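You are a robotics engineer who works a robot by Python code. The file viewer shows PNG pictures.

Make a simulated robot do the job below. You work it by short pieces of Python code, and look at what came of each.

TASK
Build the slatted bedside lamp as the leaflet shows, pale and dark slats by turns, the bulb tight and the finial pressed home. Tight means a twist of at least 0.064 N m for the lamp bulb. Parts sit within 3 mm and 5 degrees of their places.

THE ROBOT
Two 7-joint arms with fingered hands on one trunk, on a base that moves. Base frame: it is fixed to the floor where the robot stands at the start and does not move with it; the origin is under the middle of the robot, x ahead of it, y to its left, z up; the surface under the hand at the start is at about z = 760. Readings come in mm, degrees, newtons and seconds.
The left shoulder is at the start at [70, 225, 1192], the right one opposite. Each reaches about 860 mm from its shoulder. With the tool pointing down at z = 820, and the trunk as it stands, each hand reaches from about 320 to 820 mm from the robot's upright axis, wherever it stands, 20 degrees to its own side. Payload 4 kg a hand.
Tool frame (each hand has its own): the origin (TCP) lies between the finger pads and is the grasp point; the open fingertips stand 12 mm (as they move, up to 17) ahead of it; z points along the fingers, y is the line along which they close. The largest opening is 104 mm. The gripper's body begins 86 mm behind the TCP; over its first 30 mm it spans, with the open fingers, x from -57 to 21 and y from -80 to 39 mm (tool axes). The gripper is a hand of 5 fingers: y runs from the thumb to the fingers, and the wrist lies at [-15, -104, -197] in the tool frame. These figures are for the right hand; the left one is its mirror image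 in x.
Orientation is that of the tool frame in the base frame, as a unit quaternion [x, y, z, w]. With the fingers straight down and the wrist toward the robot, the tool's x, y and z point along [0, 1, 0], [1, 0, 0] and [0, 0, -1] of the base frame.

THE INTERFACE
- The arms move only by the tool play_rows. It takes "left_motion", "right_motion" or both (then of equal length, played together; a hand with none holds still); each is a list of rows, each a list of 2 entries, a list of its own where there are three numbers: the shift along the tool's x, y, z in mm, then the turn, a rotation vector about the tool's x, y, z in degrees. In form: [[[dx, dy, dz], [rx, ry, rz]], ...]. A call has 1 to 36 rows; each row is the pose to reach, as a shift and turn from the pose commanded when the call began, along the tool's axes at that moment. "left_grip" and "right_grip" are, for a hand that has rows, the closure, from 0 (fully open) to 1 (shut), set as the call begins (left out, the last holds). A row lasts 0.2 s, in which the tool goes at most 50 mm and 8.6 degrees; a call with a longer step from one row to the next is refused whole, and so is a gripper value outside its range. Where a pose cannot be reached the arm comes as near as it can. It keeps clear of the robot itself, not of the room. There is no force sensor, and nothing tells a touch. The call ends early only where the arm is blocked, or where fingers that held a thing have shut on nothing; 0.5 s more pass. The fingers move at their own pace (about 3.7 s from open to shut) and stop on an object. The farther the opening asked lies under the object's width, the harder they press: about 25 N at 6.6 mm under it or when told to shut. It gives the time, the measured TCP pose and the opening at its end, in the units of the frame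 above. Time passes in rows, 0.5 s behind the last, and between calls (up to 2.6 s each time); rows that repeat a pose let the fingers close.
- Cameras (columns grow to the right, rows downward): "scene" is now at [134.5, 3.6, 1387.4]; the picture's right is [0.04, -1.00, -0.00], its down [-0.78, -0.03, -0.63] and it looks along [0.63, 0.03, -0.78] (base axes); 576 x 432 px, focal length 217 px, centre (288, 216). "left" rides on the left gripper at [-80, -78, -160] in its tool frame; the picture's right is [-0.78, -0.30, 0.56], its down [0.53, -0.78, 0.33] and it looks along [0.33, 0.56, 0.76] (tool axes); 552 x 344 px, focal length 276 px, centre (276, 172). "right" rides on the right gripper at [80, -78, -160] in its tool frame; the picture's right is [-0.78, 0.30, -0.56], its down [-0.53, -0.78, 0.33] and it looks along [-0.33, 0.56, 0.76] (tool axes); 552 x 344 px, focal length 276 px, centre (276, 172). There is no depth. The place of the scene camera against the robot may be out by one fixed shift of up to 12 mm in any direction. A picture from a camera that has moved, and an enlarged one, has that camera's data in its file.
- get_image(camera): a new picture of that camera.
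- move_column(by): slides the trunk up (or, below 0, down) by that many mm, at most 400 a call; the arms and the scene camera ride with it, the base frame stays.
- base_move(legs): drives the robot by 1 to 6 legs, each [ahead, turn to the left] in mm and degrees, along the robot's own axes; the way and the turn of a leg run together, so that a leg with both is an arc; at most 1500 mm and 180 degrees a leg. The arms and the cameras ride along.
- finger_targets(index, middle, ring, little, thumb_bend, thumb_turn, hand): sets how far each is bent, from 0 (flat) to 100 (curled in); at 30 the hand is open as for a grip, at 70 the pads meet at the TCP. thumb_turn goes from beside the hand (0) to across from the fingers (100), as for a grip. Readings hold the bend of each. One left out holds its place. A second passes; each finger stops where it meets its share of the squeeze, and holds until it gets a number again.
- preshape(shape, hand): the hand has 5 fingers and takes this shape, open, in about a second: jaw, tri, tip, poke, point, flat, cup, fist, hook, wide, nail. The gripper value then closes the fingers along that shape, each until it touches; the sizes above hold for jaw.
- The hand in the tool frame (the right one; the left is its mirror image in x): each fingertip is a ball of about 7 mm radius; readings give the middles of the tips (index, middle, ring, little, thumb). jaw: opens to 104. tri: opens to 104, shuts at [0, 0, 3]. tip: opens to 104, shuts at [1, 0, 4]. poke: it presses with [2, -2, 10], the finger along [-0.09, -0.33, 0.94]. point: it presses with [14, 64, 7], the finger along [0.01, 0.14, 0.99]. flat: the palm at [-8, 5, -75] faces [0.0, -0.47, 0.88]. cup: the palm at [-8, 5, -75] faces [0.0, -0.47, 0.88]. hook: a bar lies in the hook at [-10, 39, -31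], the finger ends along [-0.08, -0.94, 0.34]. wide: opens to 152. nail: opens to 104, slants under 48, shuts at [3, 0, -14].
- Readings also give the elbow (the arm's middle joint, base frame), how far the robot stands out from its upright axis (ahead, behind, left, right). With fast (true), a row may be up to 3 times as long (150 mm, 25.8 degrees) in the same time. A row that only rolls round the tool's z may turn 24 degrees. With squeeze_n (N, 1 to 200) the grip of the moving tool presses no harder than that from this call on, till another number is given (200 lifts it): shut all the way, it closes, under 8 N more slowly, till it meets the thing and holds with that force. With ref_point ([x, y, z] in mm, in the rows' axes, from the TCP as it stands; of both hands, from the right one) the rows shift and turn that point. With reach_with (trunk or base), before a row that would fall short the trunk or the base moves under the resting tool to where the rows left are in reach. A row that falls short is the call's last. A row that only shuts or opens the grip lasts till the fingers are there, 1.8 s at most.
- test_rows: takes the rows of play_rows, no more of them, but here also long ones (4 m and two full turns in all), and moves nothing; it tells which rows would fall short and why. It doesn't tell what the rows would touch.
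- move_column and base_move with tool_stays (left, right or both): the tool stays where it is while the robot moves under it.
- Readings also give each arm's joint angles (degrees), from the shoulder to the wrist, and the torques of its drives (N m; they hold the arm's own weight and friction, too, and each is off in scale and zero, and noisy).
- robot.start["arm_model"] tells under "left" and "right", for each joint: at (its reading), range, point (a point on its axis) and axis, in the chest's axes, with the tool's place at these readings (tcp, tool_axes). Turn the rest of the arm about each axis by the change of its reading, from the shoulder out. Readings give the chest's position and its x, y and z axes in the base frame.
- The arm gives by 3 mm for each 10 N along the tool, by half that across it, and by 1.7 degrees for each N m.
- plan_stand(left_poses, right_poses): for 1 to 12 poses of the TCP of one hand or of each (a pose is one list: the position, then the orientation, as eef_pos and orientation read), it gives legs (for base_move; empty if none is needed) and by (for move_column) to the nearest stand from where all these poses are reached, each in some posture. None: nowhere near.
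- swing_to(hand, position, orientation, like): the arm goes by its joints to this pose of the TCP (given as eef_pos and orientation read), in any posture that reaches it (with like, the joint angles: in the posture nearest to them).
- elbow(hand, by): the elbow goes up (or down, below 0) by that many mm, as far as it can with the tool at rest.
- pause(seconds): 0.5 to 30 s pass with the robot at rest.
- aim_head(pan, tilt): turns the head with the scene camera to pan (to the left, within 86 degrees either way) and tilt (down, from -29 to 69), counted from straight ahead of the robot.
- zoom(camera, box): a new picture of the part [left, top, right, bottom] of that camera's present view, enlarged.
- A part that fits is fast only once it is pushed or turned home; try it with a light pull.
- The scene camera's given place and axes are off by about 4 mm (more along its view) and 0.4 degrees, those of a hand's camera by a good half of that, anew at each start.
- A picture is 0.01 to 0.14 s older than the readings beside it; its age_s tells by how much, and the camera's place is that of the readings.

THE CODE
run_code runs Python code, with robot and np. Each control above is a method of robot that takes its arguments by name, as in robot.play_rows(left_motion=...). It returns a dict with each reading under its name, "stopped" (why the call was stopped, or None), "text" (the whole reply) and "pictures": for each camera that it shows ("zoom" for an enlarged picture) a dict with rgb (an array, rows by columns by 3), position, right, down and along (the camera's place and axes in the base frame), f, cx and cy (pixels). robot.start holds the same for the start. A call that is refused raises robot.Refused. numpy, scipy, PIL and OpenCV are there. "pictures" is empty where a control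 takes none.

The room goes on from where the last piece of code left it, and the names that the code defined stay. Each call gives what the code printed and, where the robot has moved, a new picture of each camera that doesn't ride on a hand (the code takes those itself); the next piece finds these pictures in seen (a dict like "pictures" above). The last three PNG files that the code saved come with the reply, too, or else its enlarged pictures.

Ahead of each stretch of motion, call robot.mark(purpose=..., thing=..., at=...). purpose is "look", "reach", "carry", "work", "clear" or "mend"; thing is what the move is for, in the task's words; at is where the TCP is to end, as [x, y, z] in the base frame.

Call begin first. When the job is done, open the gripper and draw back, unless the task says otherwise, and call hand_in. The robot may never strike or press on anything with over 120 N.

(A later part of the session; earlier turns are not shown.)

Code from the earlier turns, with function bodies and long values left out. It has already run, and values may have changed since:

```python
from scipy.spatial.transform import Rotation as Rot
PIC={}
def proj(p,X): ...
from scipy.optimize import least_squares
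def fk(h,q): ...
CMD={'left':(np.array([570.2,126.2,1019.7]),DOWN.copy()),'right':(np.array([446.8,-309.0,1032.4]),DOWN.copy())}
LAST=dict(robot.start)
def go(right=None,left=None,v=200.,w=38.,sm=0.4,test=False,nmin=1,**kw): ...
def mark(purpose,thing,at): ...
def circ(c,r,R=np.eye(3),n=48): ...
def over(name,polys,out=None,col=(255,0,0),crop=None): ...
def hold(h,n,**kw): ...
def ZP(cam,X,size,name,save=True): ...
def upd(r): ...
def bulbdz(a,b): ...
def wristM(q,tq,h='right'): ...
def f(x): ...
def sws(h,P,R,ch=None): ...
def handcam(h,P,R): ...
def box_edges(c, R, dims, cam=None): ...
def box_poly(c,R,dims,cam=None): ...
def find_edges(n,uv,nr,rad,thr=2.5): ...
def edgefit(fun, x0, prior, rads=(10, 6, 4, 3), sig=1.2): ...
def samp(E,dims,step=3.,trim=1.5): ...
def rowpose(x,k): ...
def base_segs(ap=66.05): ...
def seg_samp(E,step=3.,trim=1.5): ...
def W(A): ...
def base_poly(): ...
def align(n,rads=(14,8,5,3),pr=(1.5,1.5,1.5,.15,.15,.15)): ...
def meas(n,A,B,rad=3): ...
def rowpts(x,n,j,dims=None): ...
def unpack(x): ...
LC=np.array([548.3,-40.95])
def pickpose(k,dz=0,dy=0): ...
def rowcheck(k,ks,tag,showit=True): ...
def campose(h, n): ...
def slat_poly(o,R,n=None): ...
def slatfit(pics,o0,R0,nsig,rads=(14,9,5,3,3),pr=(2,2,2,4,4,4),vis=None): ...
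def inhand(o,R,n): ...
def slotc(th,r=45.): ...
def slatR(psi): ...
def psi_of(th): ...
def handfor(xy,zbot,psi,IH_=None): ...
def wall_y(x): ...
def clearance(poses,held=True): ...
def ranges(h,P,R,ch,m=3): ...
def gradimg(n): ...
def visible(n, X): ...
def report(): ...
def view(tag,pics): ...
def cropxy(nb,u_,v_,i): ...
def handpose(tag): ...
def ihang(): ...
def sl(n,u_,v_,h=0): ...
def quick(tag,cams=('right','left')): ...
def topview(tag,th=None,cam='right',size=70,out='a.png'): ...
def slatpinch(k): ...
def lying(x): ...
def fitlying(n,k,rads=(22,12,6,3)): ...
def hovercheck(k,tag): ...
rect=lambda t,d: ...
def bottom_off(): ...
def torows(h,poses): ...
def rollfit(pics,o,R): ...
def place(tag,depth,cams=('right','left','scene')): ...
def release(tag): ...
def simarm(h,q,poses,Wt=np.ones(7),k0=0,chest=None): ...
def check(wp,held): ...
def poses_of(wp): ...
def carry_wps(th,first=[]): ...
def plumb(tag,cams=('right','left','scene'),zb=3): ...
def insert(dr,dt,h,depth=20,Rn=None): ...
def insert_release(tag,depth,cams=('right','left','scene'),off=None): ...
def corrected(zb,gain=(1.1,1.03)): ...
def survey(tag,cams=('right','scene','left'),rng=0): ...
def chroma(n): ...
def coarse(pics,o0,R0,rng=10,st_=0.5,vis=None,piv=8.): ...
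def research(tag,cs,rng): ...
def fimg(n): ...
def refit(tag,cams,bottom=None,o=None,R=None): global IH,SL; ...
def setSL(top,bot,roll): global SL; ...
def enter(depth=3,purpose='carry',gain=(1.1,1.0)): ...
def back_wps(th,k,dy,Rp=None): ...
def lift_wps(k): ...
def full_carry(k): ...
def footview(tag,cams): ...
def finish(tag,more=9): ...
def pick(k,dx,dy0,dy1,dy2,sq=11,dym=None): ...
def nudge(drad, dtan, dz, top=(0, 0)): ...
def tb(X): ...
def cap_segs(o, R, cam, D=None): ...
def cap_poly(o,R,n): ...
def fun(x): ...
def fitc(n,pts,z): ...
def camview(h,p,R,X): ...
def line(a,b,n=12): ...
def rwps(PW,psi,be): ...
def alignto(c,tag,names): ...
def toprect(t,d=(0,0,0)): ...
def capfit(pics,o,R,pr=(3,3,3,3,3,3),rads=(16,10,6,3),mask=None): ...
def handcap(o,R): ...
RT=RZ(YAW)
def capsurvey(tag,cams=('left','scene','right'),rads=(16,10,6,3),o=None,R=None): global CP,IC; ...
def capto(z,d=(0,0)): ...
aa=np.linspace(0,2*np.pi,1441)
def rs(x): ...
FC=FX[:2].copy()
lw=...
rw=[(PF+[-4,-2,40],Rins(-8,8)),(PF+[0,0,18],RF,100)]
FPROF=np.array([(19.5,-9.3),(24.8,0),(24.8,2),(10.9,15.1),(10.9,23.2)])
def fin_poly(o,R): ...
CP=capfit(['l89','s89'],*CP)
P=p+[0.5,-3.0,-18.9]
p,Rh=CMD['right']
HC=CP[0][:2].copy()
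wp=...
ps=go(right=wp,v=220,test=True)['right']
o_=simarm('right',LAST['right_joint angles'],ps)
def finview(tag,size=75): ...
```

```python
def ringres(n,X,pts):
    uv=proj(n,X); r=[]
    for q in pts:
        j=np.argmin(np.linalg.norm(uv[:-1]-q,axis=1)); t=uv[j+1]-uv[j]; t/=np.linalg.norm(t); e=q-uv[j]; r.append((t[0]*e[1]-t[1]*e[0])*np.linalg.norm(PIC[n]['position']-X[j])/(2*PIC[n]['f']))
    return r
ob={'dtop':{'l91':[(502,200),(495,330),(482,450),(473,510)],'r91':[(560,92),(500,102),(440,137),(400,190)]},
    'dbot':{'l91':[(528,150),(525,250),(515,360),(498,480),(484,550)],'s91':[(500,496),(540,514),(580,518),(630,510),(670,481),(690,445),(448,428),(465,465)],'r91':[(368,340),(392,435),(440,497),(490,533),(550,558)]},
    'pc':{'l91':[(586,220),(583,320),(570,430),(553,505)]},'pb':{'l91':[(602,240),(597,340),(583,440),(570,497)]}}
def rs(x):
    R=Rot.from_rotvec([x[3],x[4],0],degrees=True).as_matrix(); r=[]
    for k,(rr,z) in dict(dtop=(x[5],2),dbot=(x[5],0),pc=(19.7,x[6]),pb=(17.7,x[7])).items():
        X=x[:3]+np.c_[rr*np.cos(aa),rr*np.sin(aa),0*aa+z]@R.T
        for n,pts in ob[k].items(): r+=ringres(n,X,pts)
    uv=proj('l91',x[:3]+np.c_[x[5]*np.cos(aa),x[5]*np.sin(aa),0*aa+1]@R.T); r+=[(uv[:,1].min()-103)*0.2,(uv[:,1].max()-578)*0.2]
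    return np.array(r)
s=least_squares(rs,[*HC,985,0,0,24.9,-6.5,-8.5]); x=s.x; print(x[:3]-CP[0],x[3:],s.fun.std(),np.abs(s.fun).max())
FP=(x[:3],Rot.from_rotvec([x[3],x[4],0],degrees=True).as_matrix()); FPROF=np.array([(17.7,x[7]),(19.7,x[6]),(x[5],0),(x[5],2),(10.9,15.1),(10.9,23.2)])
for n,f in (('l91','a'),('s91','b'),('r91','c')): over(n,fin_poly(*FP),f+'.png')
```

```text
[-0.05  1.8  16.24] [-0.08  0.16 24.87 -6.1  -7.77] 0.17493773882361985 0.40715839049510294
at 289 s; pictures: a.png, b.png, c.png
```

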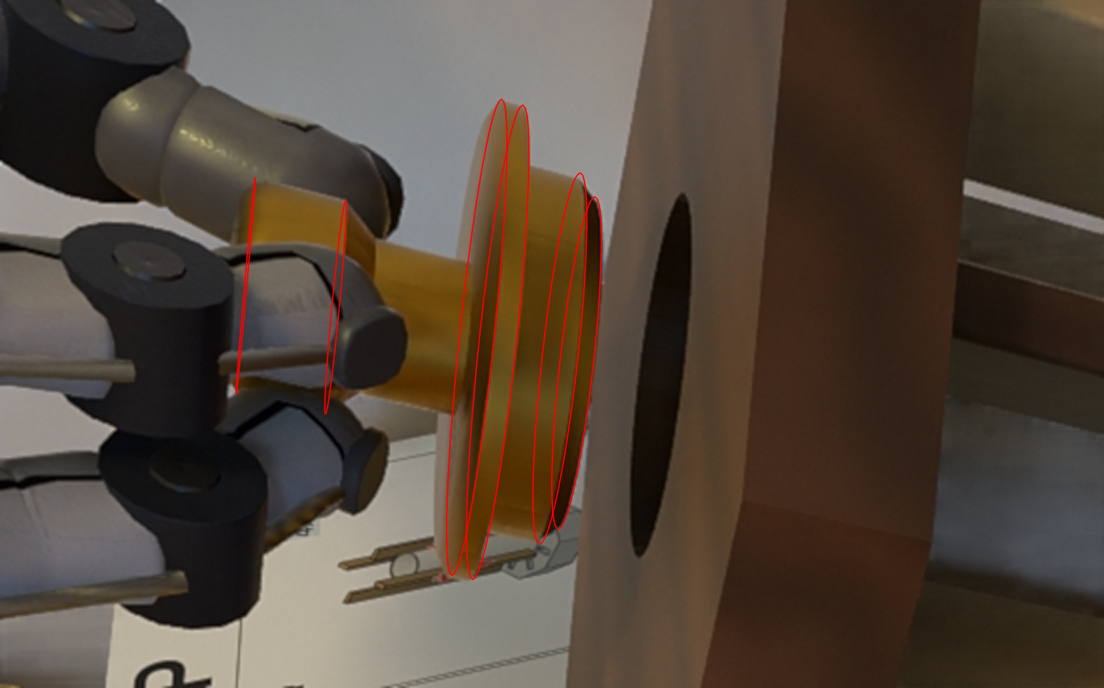

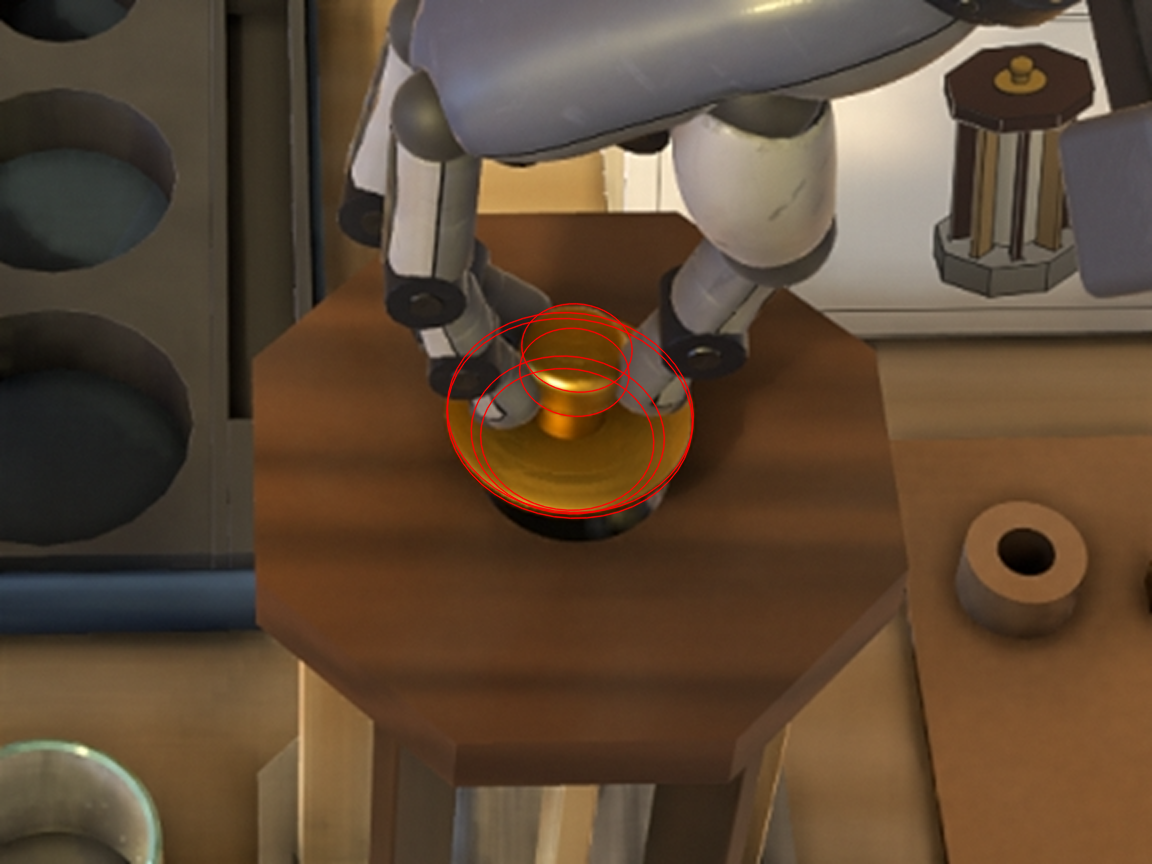

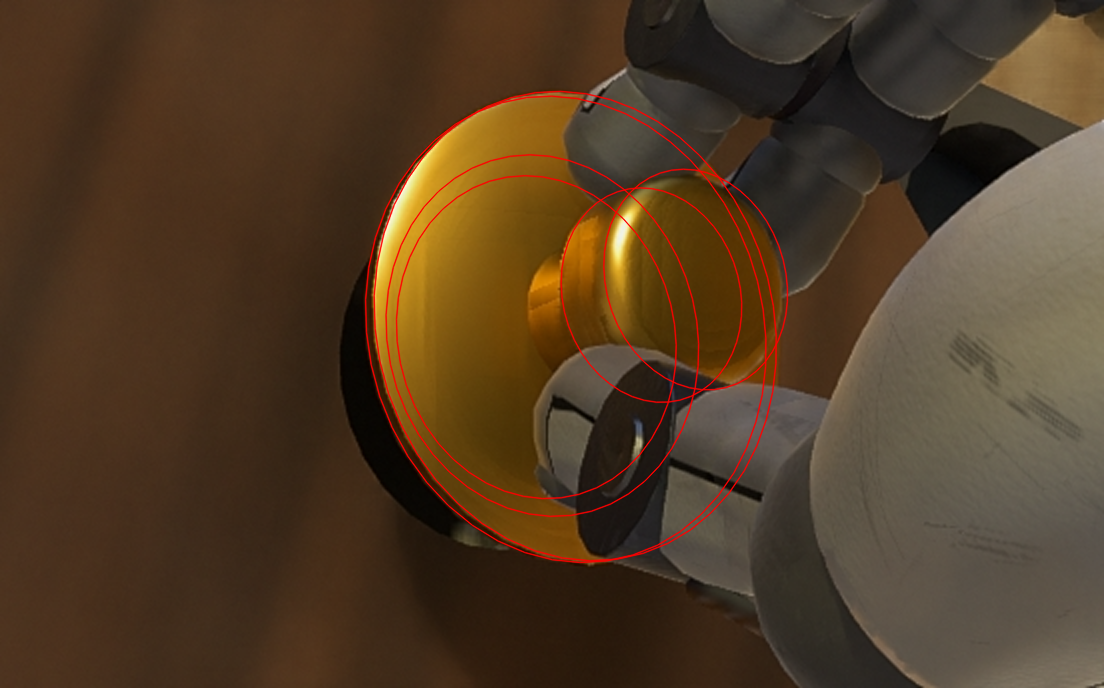

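```python
p,Rh=CMD['right']; P=p+[0.1,-1.5,-14]; mark('carry','finial',P); TQ0=np.array(LAST['right_joint torques'])
go(right=[(p+[0.1,-1.5,-5.5],None,20),(P,None,18)],sm=0.2); print(LAST['right_fingertips']); finview('92')
```

```text
right t 290.0 pos [547.6, -41.1, 993.2] err [-0.54  1.15  1.2 ] [0.12 0.11 0.09] w 10.9 
  q [92.4, 21.8, -129.7, 79.2, -35.2, 25.5, 115.4] elbow [381.5, -331.0, 1376.7] chest 1375.7 out 414.0 
  tq [19.44, 0.47, 5.71, -2.06, 0.19, -0.35, 0.04]
[[8.7, 11.7, 4.1], [-9.3, 12.2, 3.7], [-25.0, -4.1, -65.7], [-36.8, -5.6, -71.3], [0.7, -14.8, 2.9]]
l92b [ 0.75  0.21 -0.3   0.05 -0.01  0.09] [107, 111]
s92b [-0.23  0.19  0.67 -0.01 -0.01  0.  ] [136, 140]
at 290 s; pictures: scene, l.png, s.png, r.png
```

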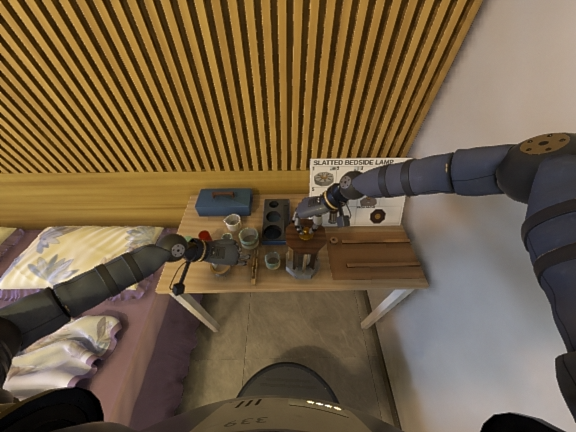

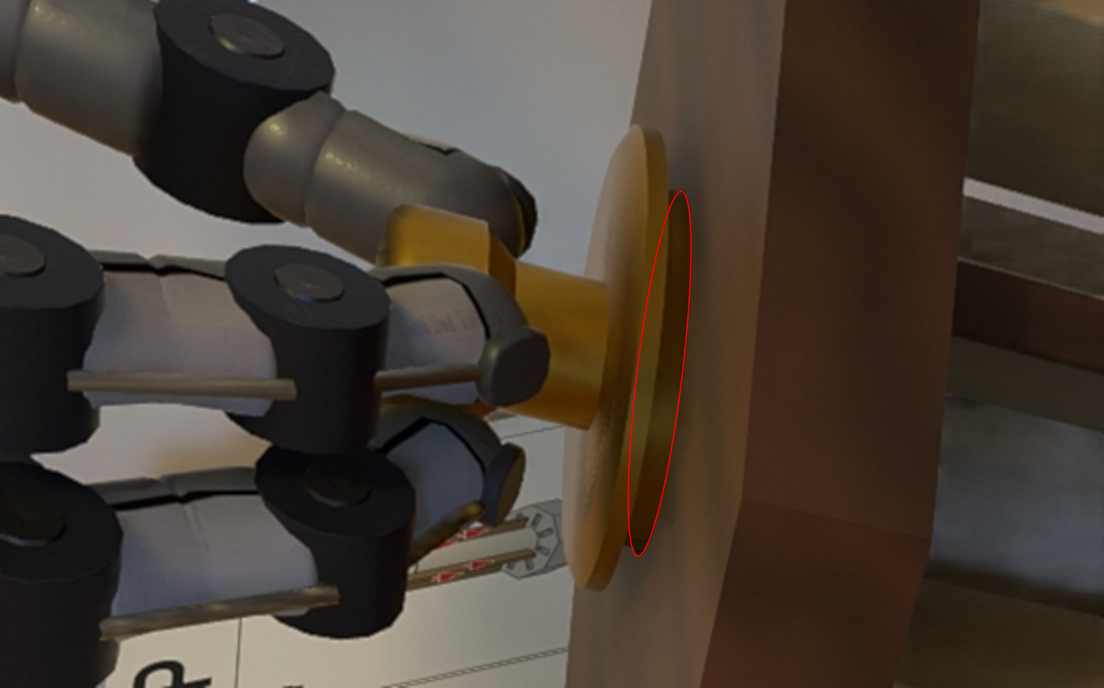

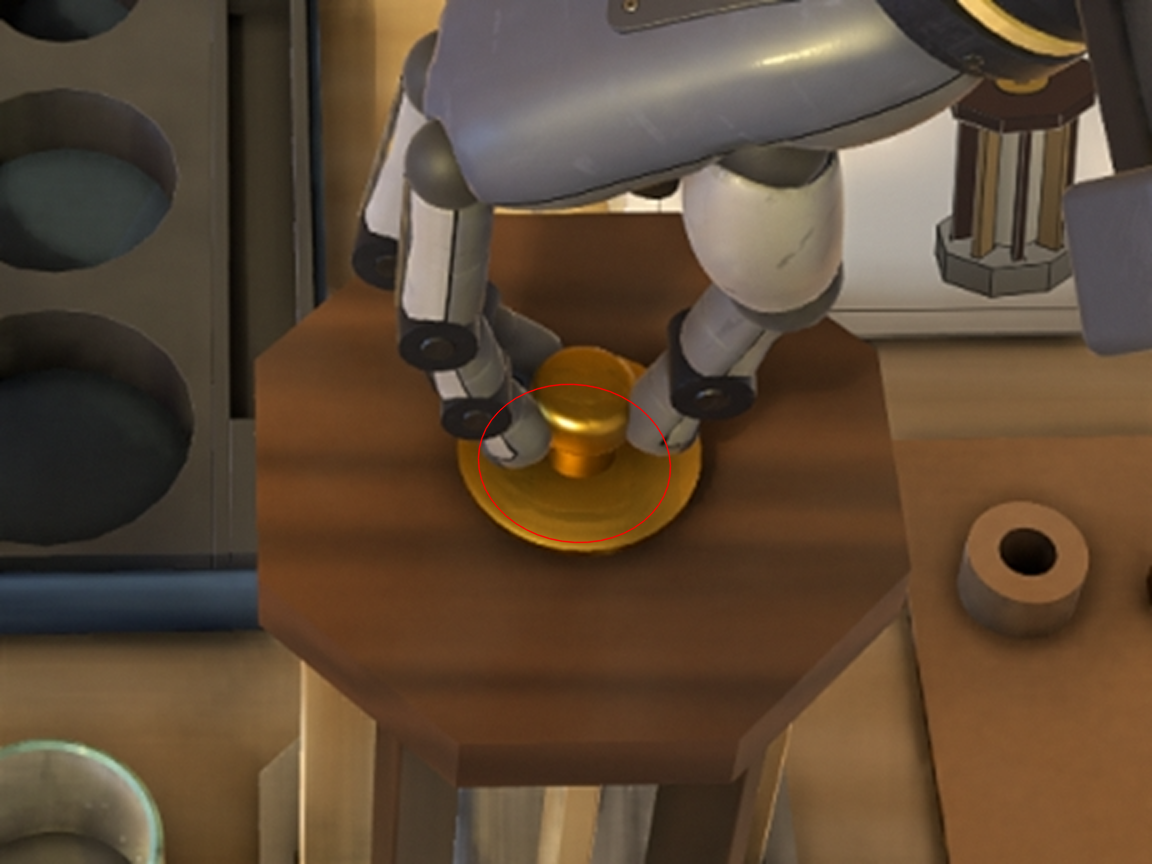

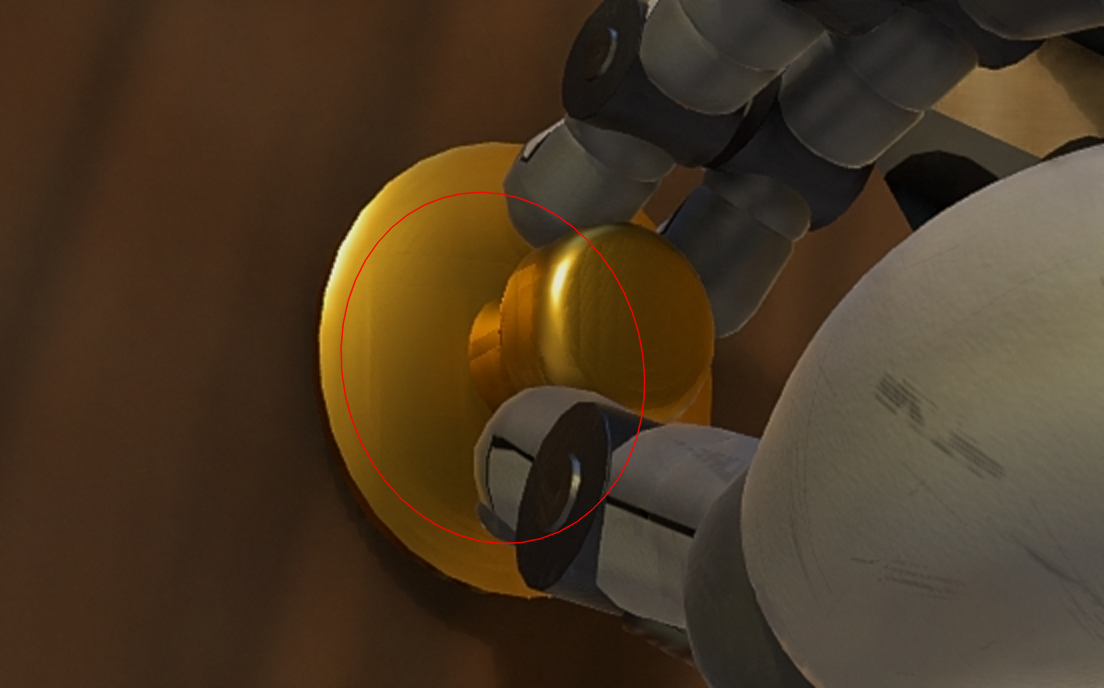

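```python
TQ1=np.array(LAST['right_joint torques'])
def force():
    q=np.array(LAST['right_joint angles']); p_,R_,pts,axs=fk('right',q); J=np.cross(axs,(p_-pts)/1000)
    return np.linalg.lstsq(J,np.array(LAST['right_joint torques'])-TQ1,rcond=None)[0]
p,Rh=CMD['right']; P=p+[0,0.6,-12]; mark('work','finial',P)
go(right=[(P,None)],v=16,sm=0.2,right_grip=1.0,squeeze_n=200); print(LAST['right_fingertips'],force()); finview('93')
```

```text
right t 291.3 pos [548.2, -40.4, 989.2] err [0.06 1.25 9.2 ] [ 0.44 -0.26 -0.02] w 10.4 
  q [91.3, 21.5, -129.3, 78.1, -35.1, 25.4, 114.7] elbow [381.9, -332.6, 1371.2] chest 1376.9 out 413.0 
  tq [11.67, 0.13, 0.62, -1.23, -0.48, 0.33, -0.08]
[[7.7, 11.4, 4.5], [-6.4, 12.5, 3.6], [-25.0, -4.1, -65.7], [-36.8, -5.6, -71.3], [1.2, -15.4, 2.8]] [ -0.46   0.6  -15.56]
l93b [ 1.6   0.06 -0.09  0.   -0.    0.08] [106, 113]
s93b [-0.22  0.29  0.76 -0.01 -0.   -0.  ] [132, 140]
at 291 s; pictures: scene, l.png, s.png, r.png
```

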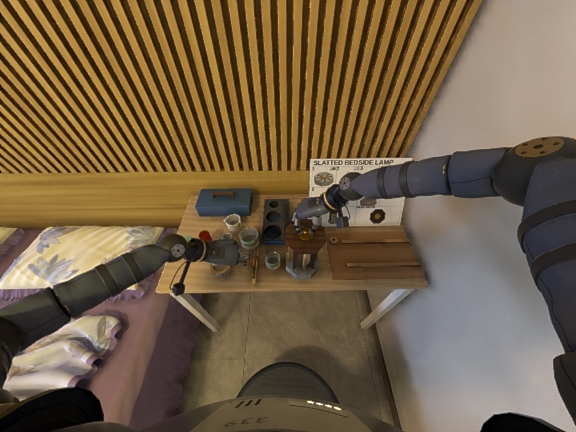

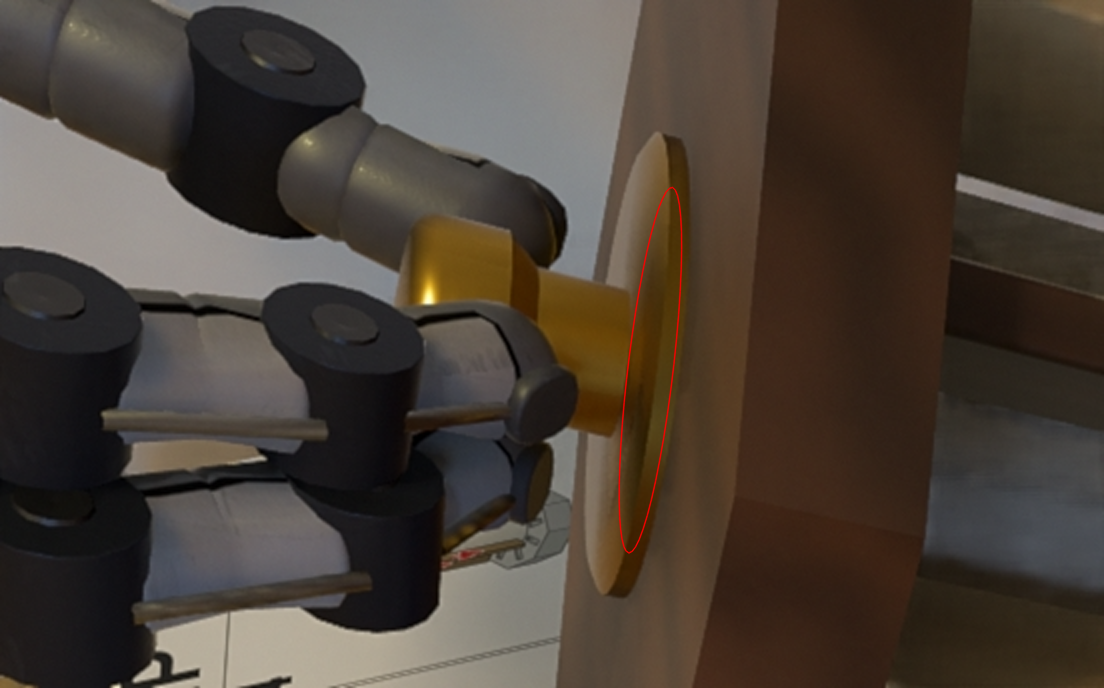

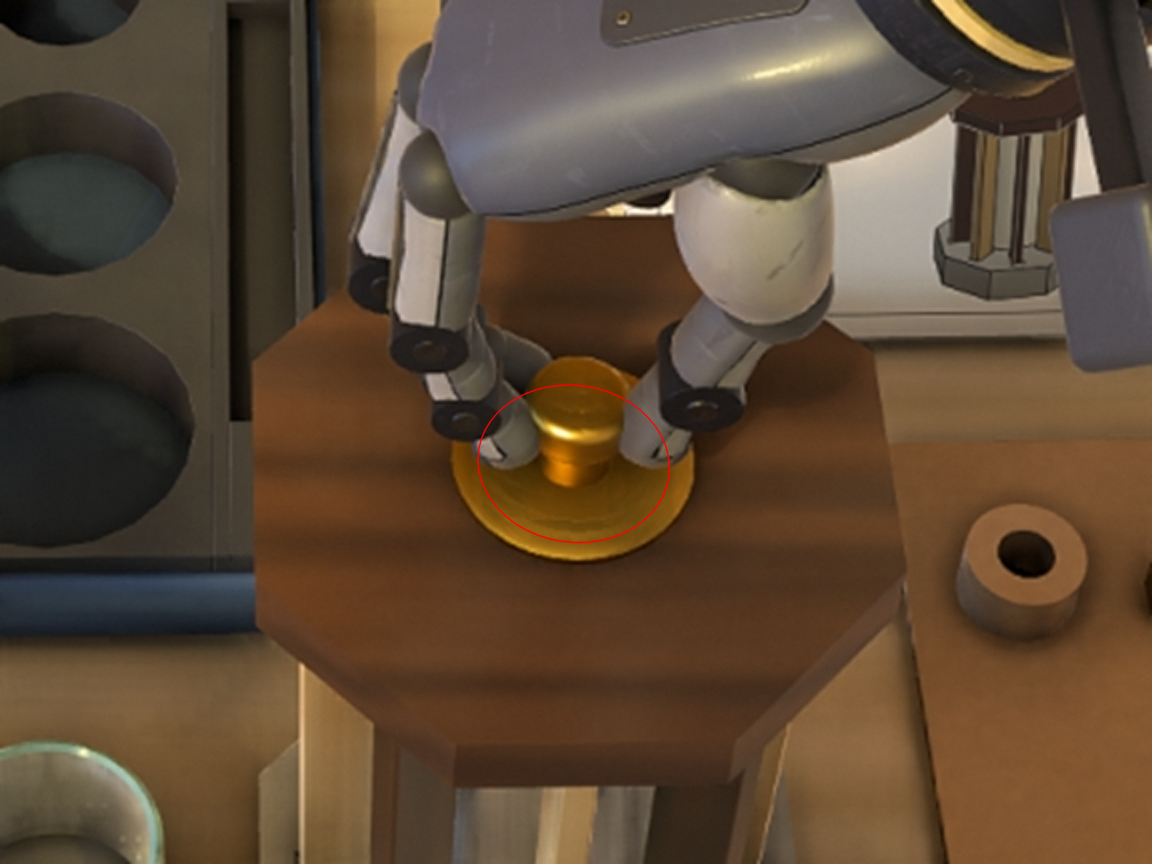

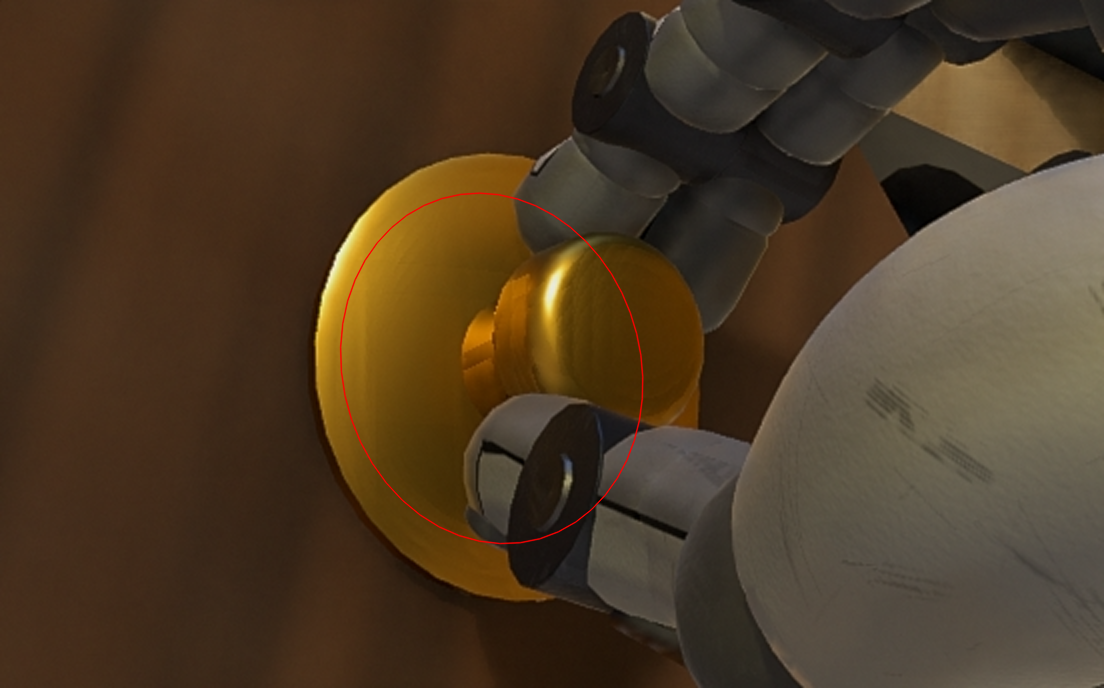

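```python
p,Rh=CMD['right']; PPRESS=p.copy(); P=p+[0,0,13]; mark('work','finial',P)
go(right=[(P,None)],v=20,sm=0.2); print(LAST['right_fingertips'],force()); finview('94')
```

```text
right t 292.6 pos [548.8, -40.7, 994.3] err [0.66 0.95 1.3 ] [0.24 0.1  0.09] w 10.0 
  q [92.4, 21.8, -129.8, 79.2, -35.2, 25.4, 115.3] elbow [381.2, -331.6, 1377.4] chest 1376.7 out 414.0 
  tq [20.55, 1.38, 6.21, -2.27, 0.33, -0.24, 0.08]
[[7.3, 13.6, 4.4], [-6.4, 12.5, 3.6], [-25.0, -4.1, -65.7], [-36.8, -5.6, -71.3], [1.2, -15.4, 2.8]] [-0.64 -1.81  3.13]
l94b [ 1.34 -0.38  0.58 -0.06 -0.1   0.1 ] [111, 120]
s94b [-0.19  0.22  0.49 -0.   -0.01  0.  ] [139, 142]
at 293 s; pictures: scene, l.png, s.png, r.png
```

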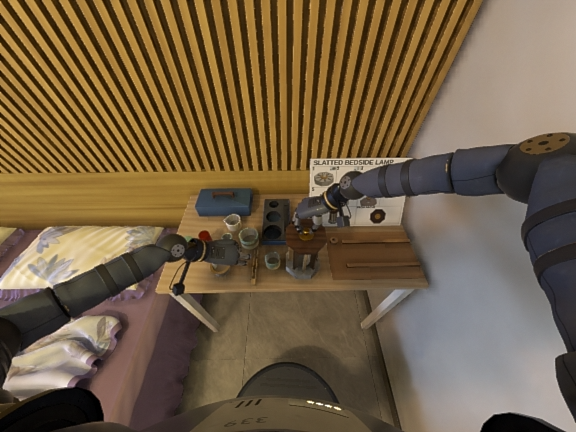

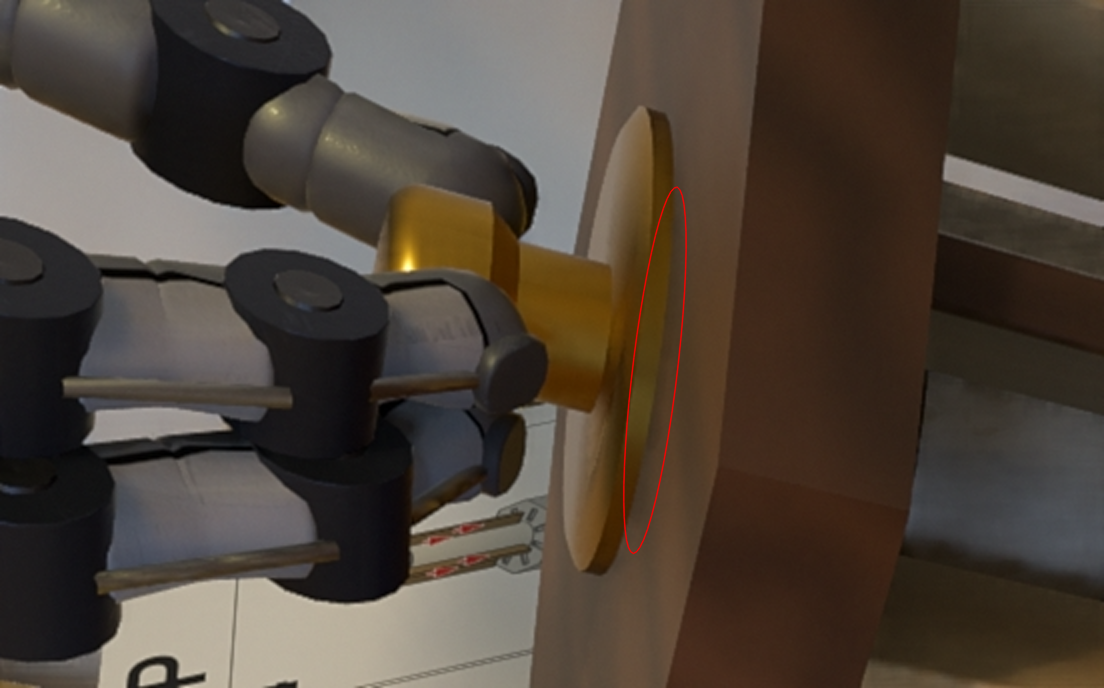

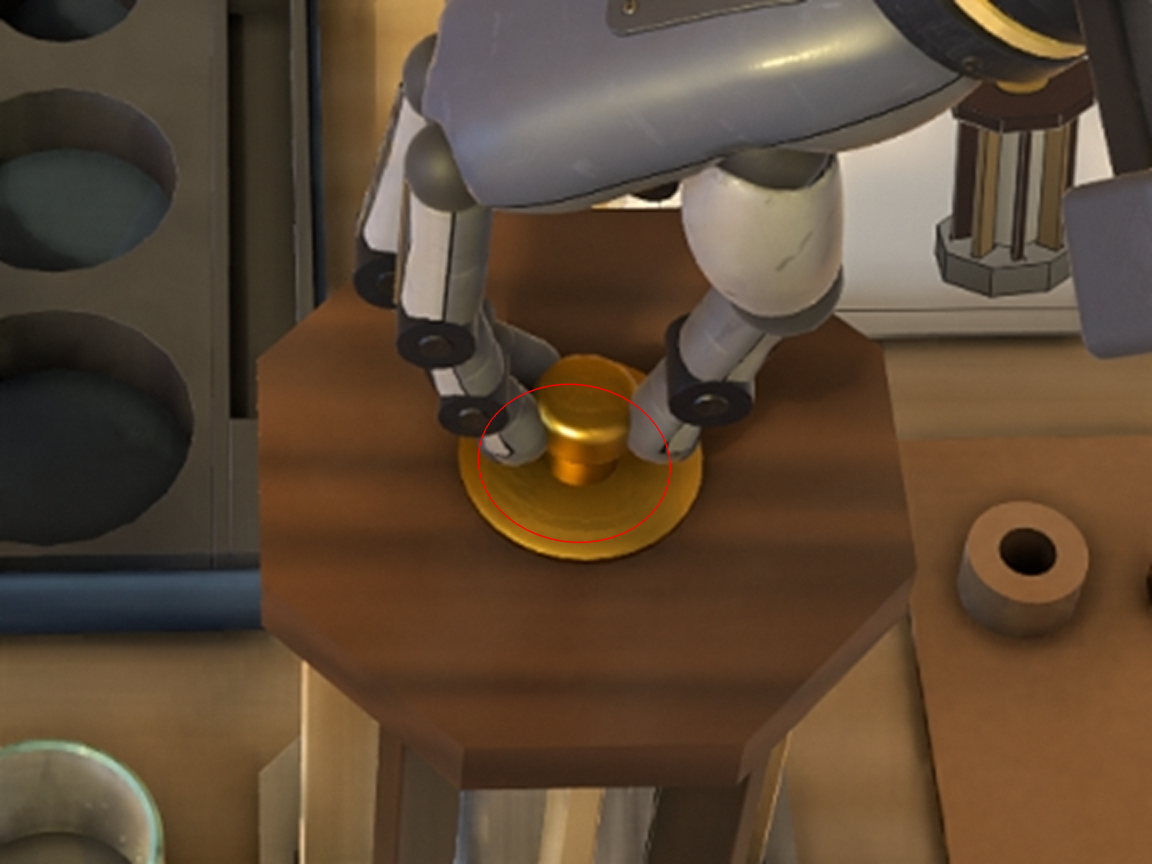

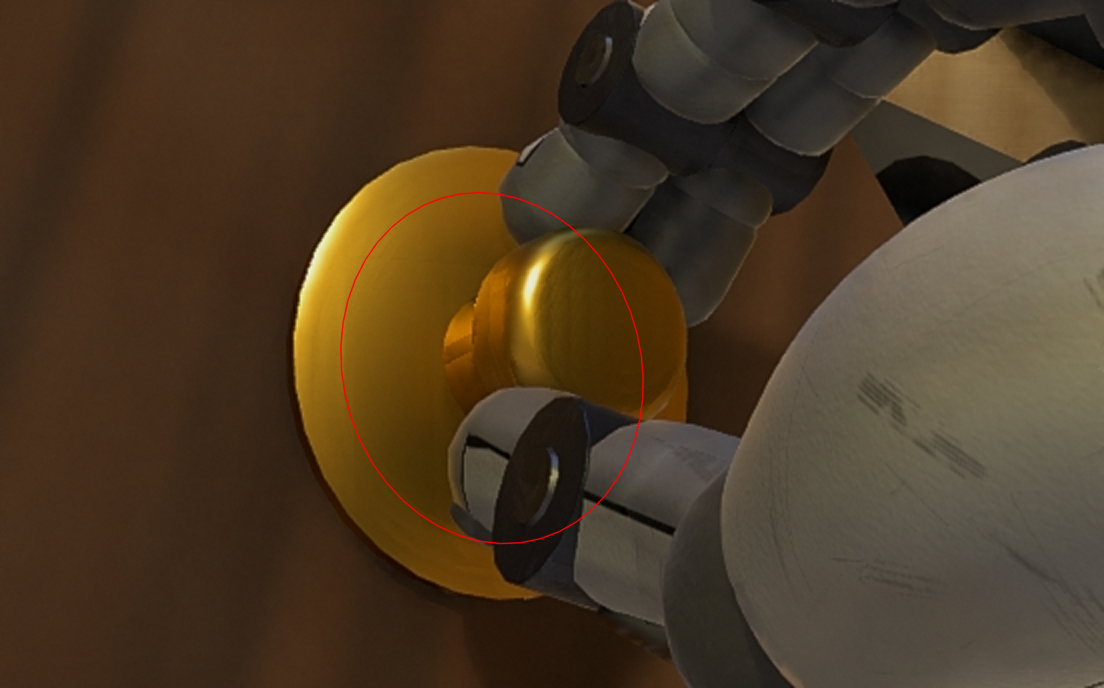

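```python
def capcheck(tag,o,R,rads=(16,10,6,3)):
    for c in ('left','scene'): ZP(c,[*LC,958],150,c[0]+tag,False); alignto(c,tag,[c[0]+tag])
    C=capfit(['l'+tag,'s'+tag],o,R,rads=rads); print('cap',C[0]-[*LC,0],Rot.from_matrix(C[1]@RT.T).as_rotvec(degrees=True))
    over('l'+tag,cap_poly(*C,'l'+tag)+fin_poly(*C)[2:4],'b.png'); over('s'+tag,cap_poly(*C,'s'+tag)+fin_poly(*C)[2:4],'c.png'); return C
C1=capcheck('95',CP[0]+[-1.5,-1.5,2.3],CP[1])
```

```text
l95b [ 1.48 -0.39  0.62 -0.06 -0.12  0.08] [111, 119]
s95b [-0.22  0.26  0.45  0.    0.    0.04] [137, 141]
capfit [-0.18  0.49  0.02 -0.11 -0.91  0.21] [0.03 0.02 0.02 0.02 0.02 0.03] [561, 672]
cap [ -2.45  -0.81 971.04] [-0.06 -1.01  0.21]
at 293 s; pictures: b.png, c.png
```

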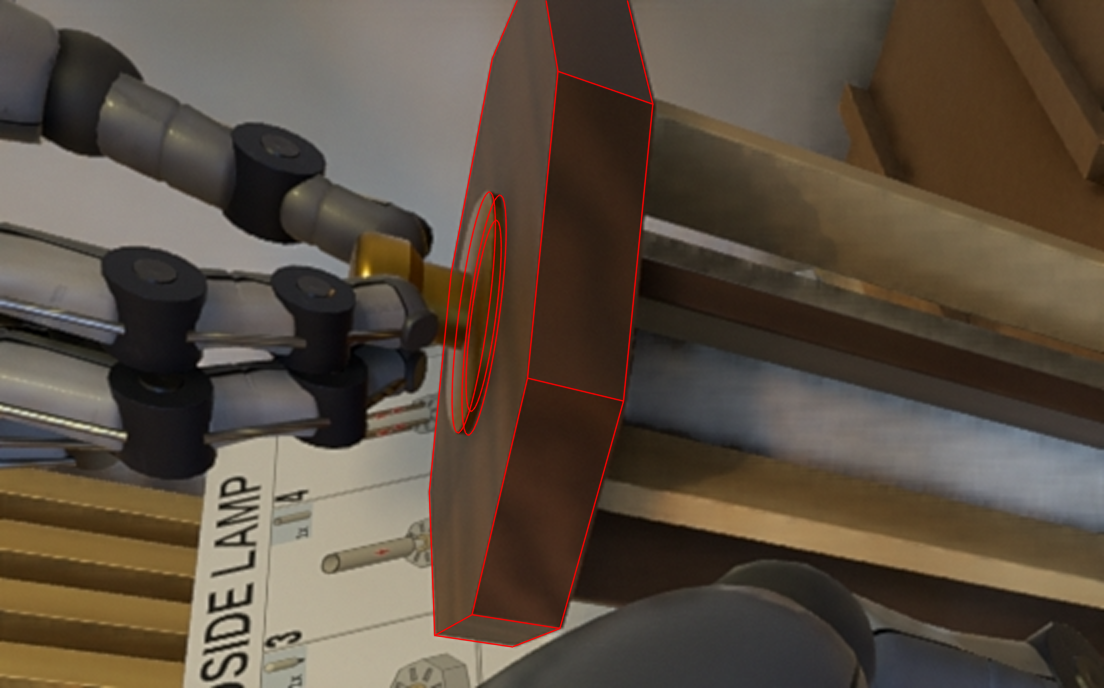

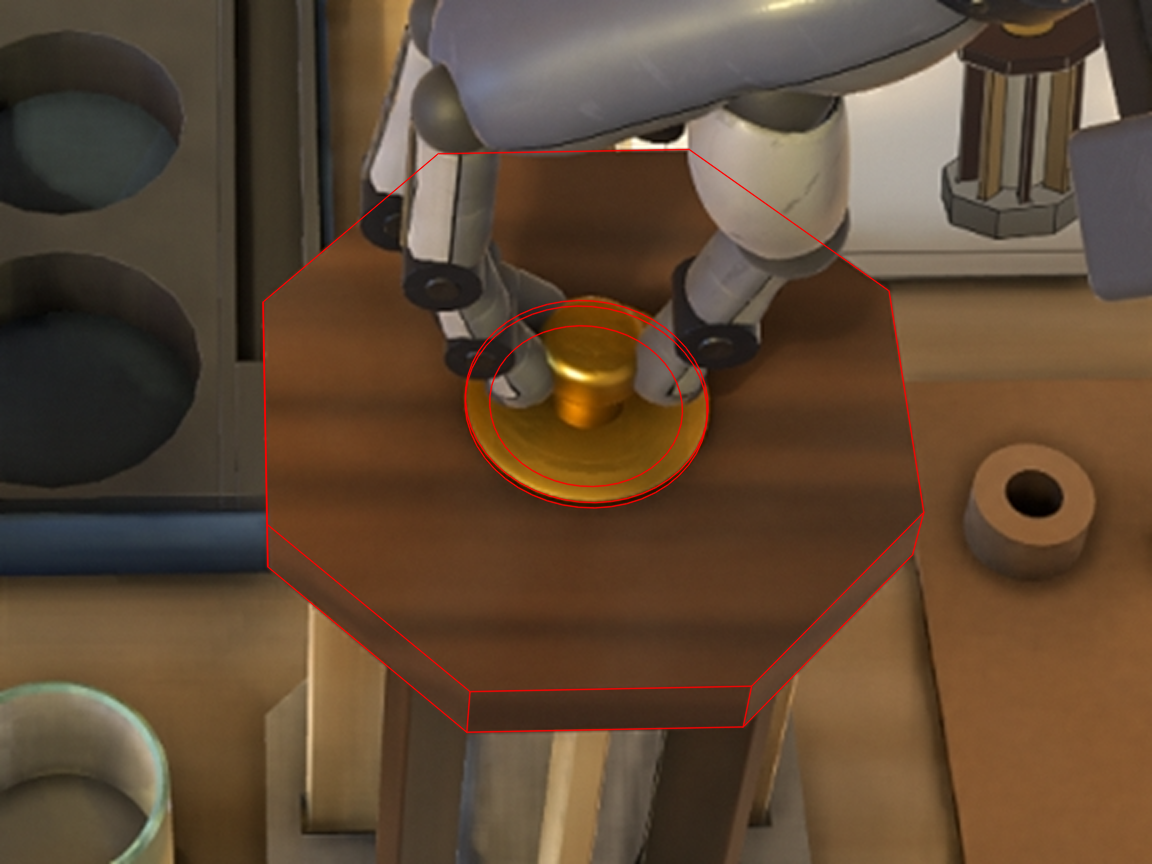

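```python
p,Rh=CMD['right']; P=PPRESS+[1.2,0.3,0]; mark('work','finial',P)
go(right=[(p+[1.2,0.3,-2],None,12),(P,None)],v=20,sm=0.2); print(LAST['right_fingertips'],force()); C1=capcheck('96',*CP)
```

```text
right t 294.1 pos [549.2, -39.6, 990.1] err [-0.14  1.75 10.1 ] [ 0.33 -0.14 -0.02] w 9.8 
  q [91.3, 21.3, -129.3, 77.7, -35.0, 25.6, 114.6] elbow [382.6, -331.0, 1372.7] chest 1376.5 out 411.0 
  tq [12.18, 0.5, 1.58, -1.83, -0.48, 0.05, -0.08]
[[9.7, 11.9, 3.5], [-6.8, 12.4, 4.3], [-25.0, -4.1, -65.7], [-36.8, -5.6, -71.3], [2.4, -15.2, 3.9]] [  0.96   1.   -14.97]
l96b [ 0.64 -0.57  0.07 -0.1  -0.1   0.07] [107, 116]
s96b [-0.4   0.37  0.77  0.01  0.03  0.11] [129, 133]
capfit [ 0.14  1.13 -0.02 -0.07 -0.04  0.35] [0.03 0.02 0.02 0.02 0.02 0.04] [545, 644]
cap [ -0.62   1.32 968.7 ] [-0.02 -0.14  0.35]
at 294 s; pictures: scene, b.png, c.png
```

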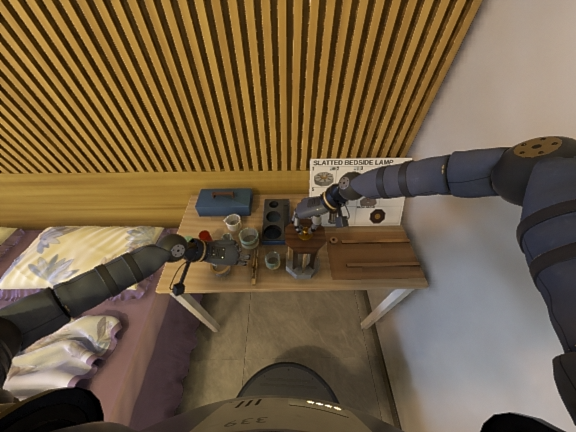

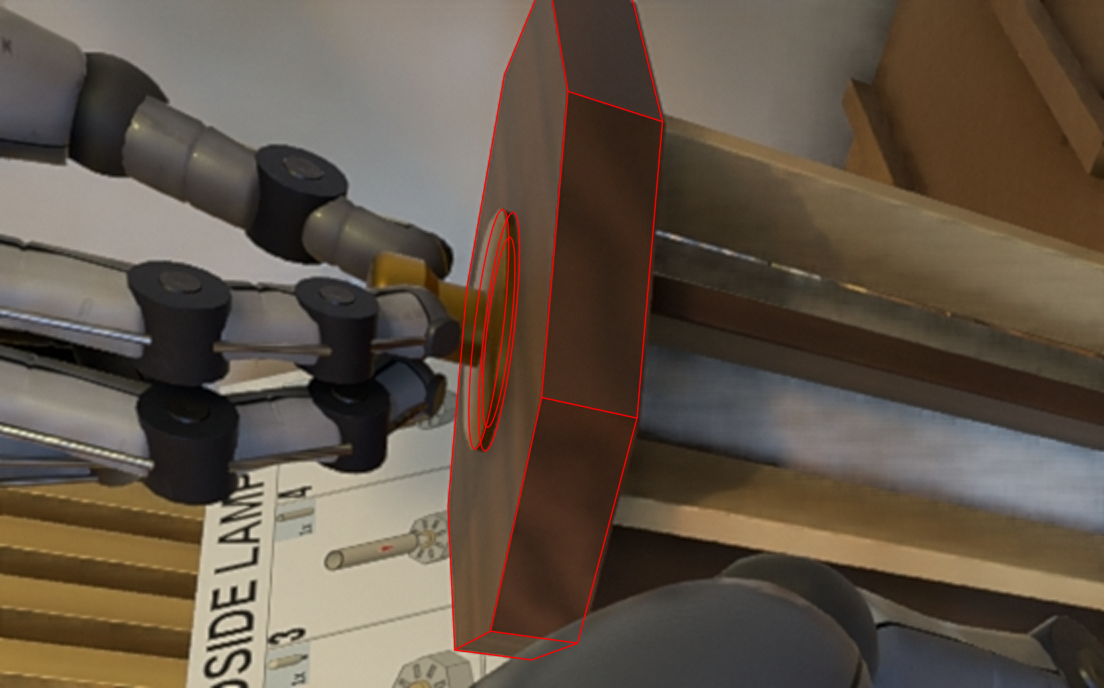

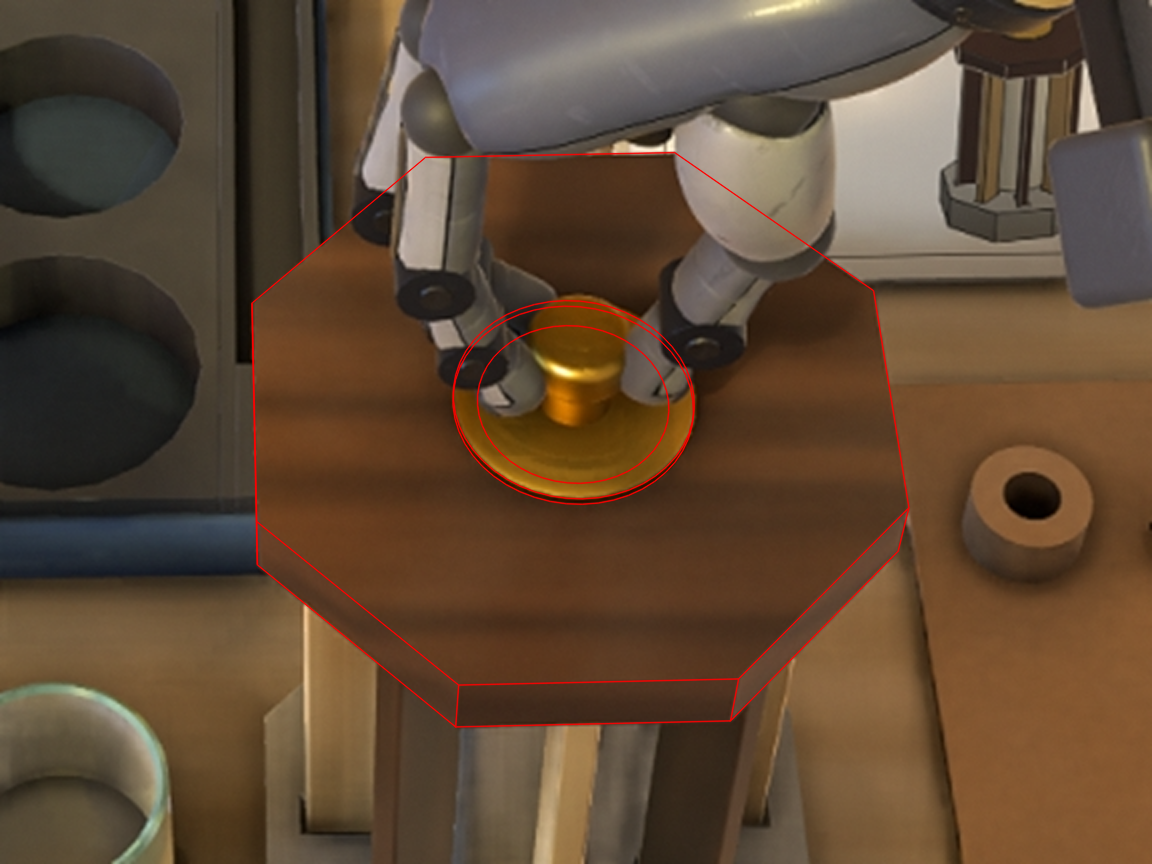

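```python
p,Rh=CMD['right']; END=np.array([505,-185,1035.]); mark('clear','finial',END)
go(right=[(p+[0,-0.3,8.3],None)],v=30,sm=0.2)
p,Rh=CMD['right']; wp=[(p+[0,0,0.8],None,1.6),(p+[0,0,42],None,100),(END,None)]
ps=go(right=wp,v=200,test=True)['right']; print(np.array([a[0] for a in ps]).round(1).T)
o_=simarm('right',LAST['right_joint angles'],ps); e=min(a[1][1] for a in o_); print(o_[-1],e)
if e<-452:
    END=np.array([520,-155,1045.]); wp[-1]=(END,None); ps=go(right=wp,v=200,test=True)['right']; e=min(a[1][1] for a in simarm('right',LAST['right_joint angles'],ps)); print(e); mark('clear','finial',END)
assert e>-456
go(right=wp,v=200,right_grip=0.3); C1=capcheck('97',*CP)
```

```text
right t 295.2 pos [548.3, -40.9, 990.2] err [-1.04  0.75  1.9 ] [ 0.23 -0.02  0.09] w 9.4 
  q [91.8, 21.7, -129.6, 78.6, -35.0, 25.6, 114.8] elbow [384.1, -329.9, 1373.0] chest 1376.4 out 413.0 
  tq [17.85, 1.31, 4.68, -1.76, 0.05, -0.22, 0.06]
11 every row is in reach
right fingertips at the last pose, as now bent (base frame): [[496.0, -171.0, 1033.0], [514.0, -174.0, 1033.0], [529.0, -192.0, 1103.0], [540.0, -195.0, 1108.0], [500.0, -199.0, 1034.0]]
[[ 549.3  549.3  549.3  549.3  549.3  545.8  537.1  526.   514.9  507.3  505. ]
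 [ -41.7  -41.7  -41.7  -41.7  -41.9  -53.   -81.1 -117.2 -153.1 -177.5 -185. ]
 [ 988.4  988.6  989.4  997.  1013.  1026.5 1031.6 1032.8 1034.  1034.8 1035. ]]
(array([ 101.56,   45.62, -133.91,   94.64,  -38.19,   31.74,  107.18]), array([ 308.79, -450.64, 1411.93])) -450.642285758059
right t 299.1 pos [503.7, -184.6, 1037.8] err [-1.3  0.4  2.8] [0.12 0.11 0.09] w 74.1 
  q [97.3, 48.1, -127.0, 94.7, -46.0, 34.5, 112.4] elbow [301.2, -458.9, 1397.1] chest 1377.3 out 540.0 
  tq [16.97, -0.25, 5.68, -1.35, 0.34, -0.2, 0.13]
l97b [ 1.31 -0.15  0.33 -0.05 -0.1   0.15] [116, 124]
s97b [-0.43  0.28  0.65 -0.    0.02  0.04] [130, 136]
capfit [-0.25  0.07 -0.05  0.01 -0.    0.37] [0.03 0.02 0.02 0.02 0.02 0.03] [584, 692]
cap [ -1.01   0.26 968.68] [ 0.06 -0.1   0.38]
at 299 s; pictures: scene, b.png, c.png
```

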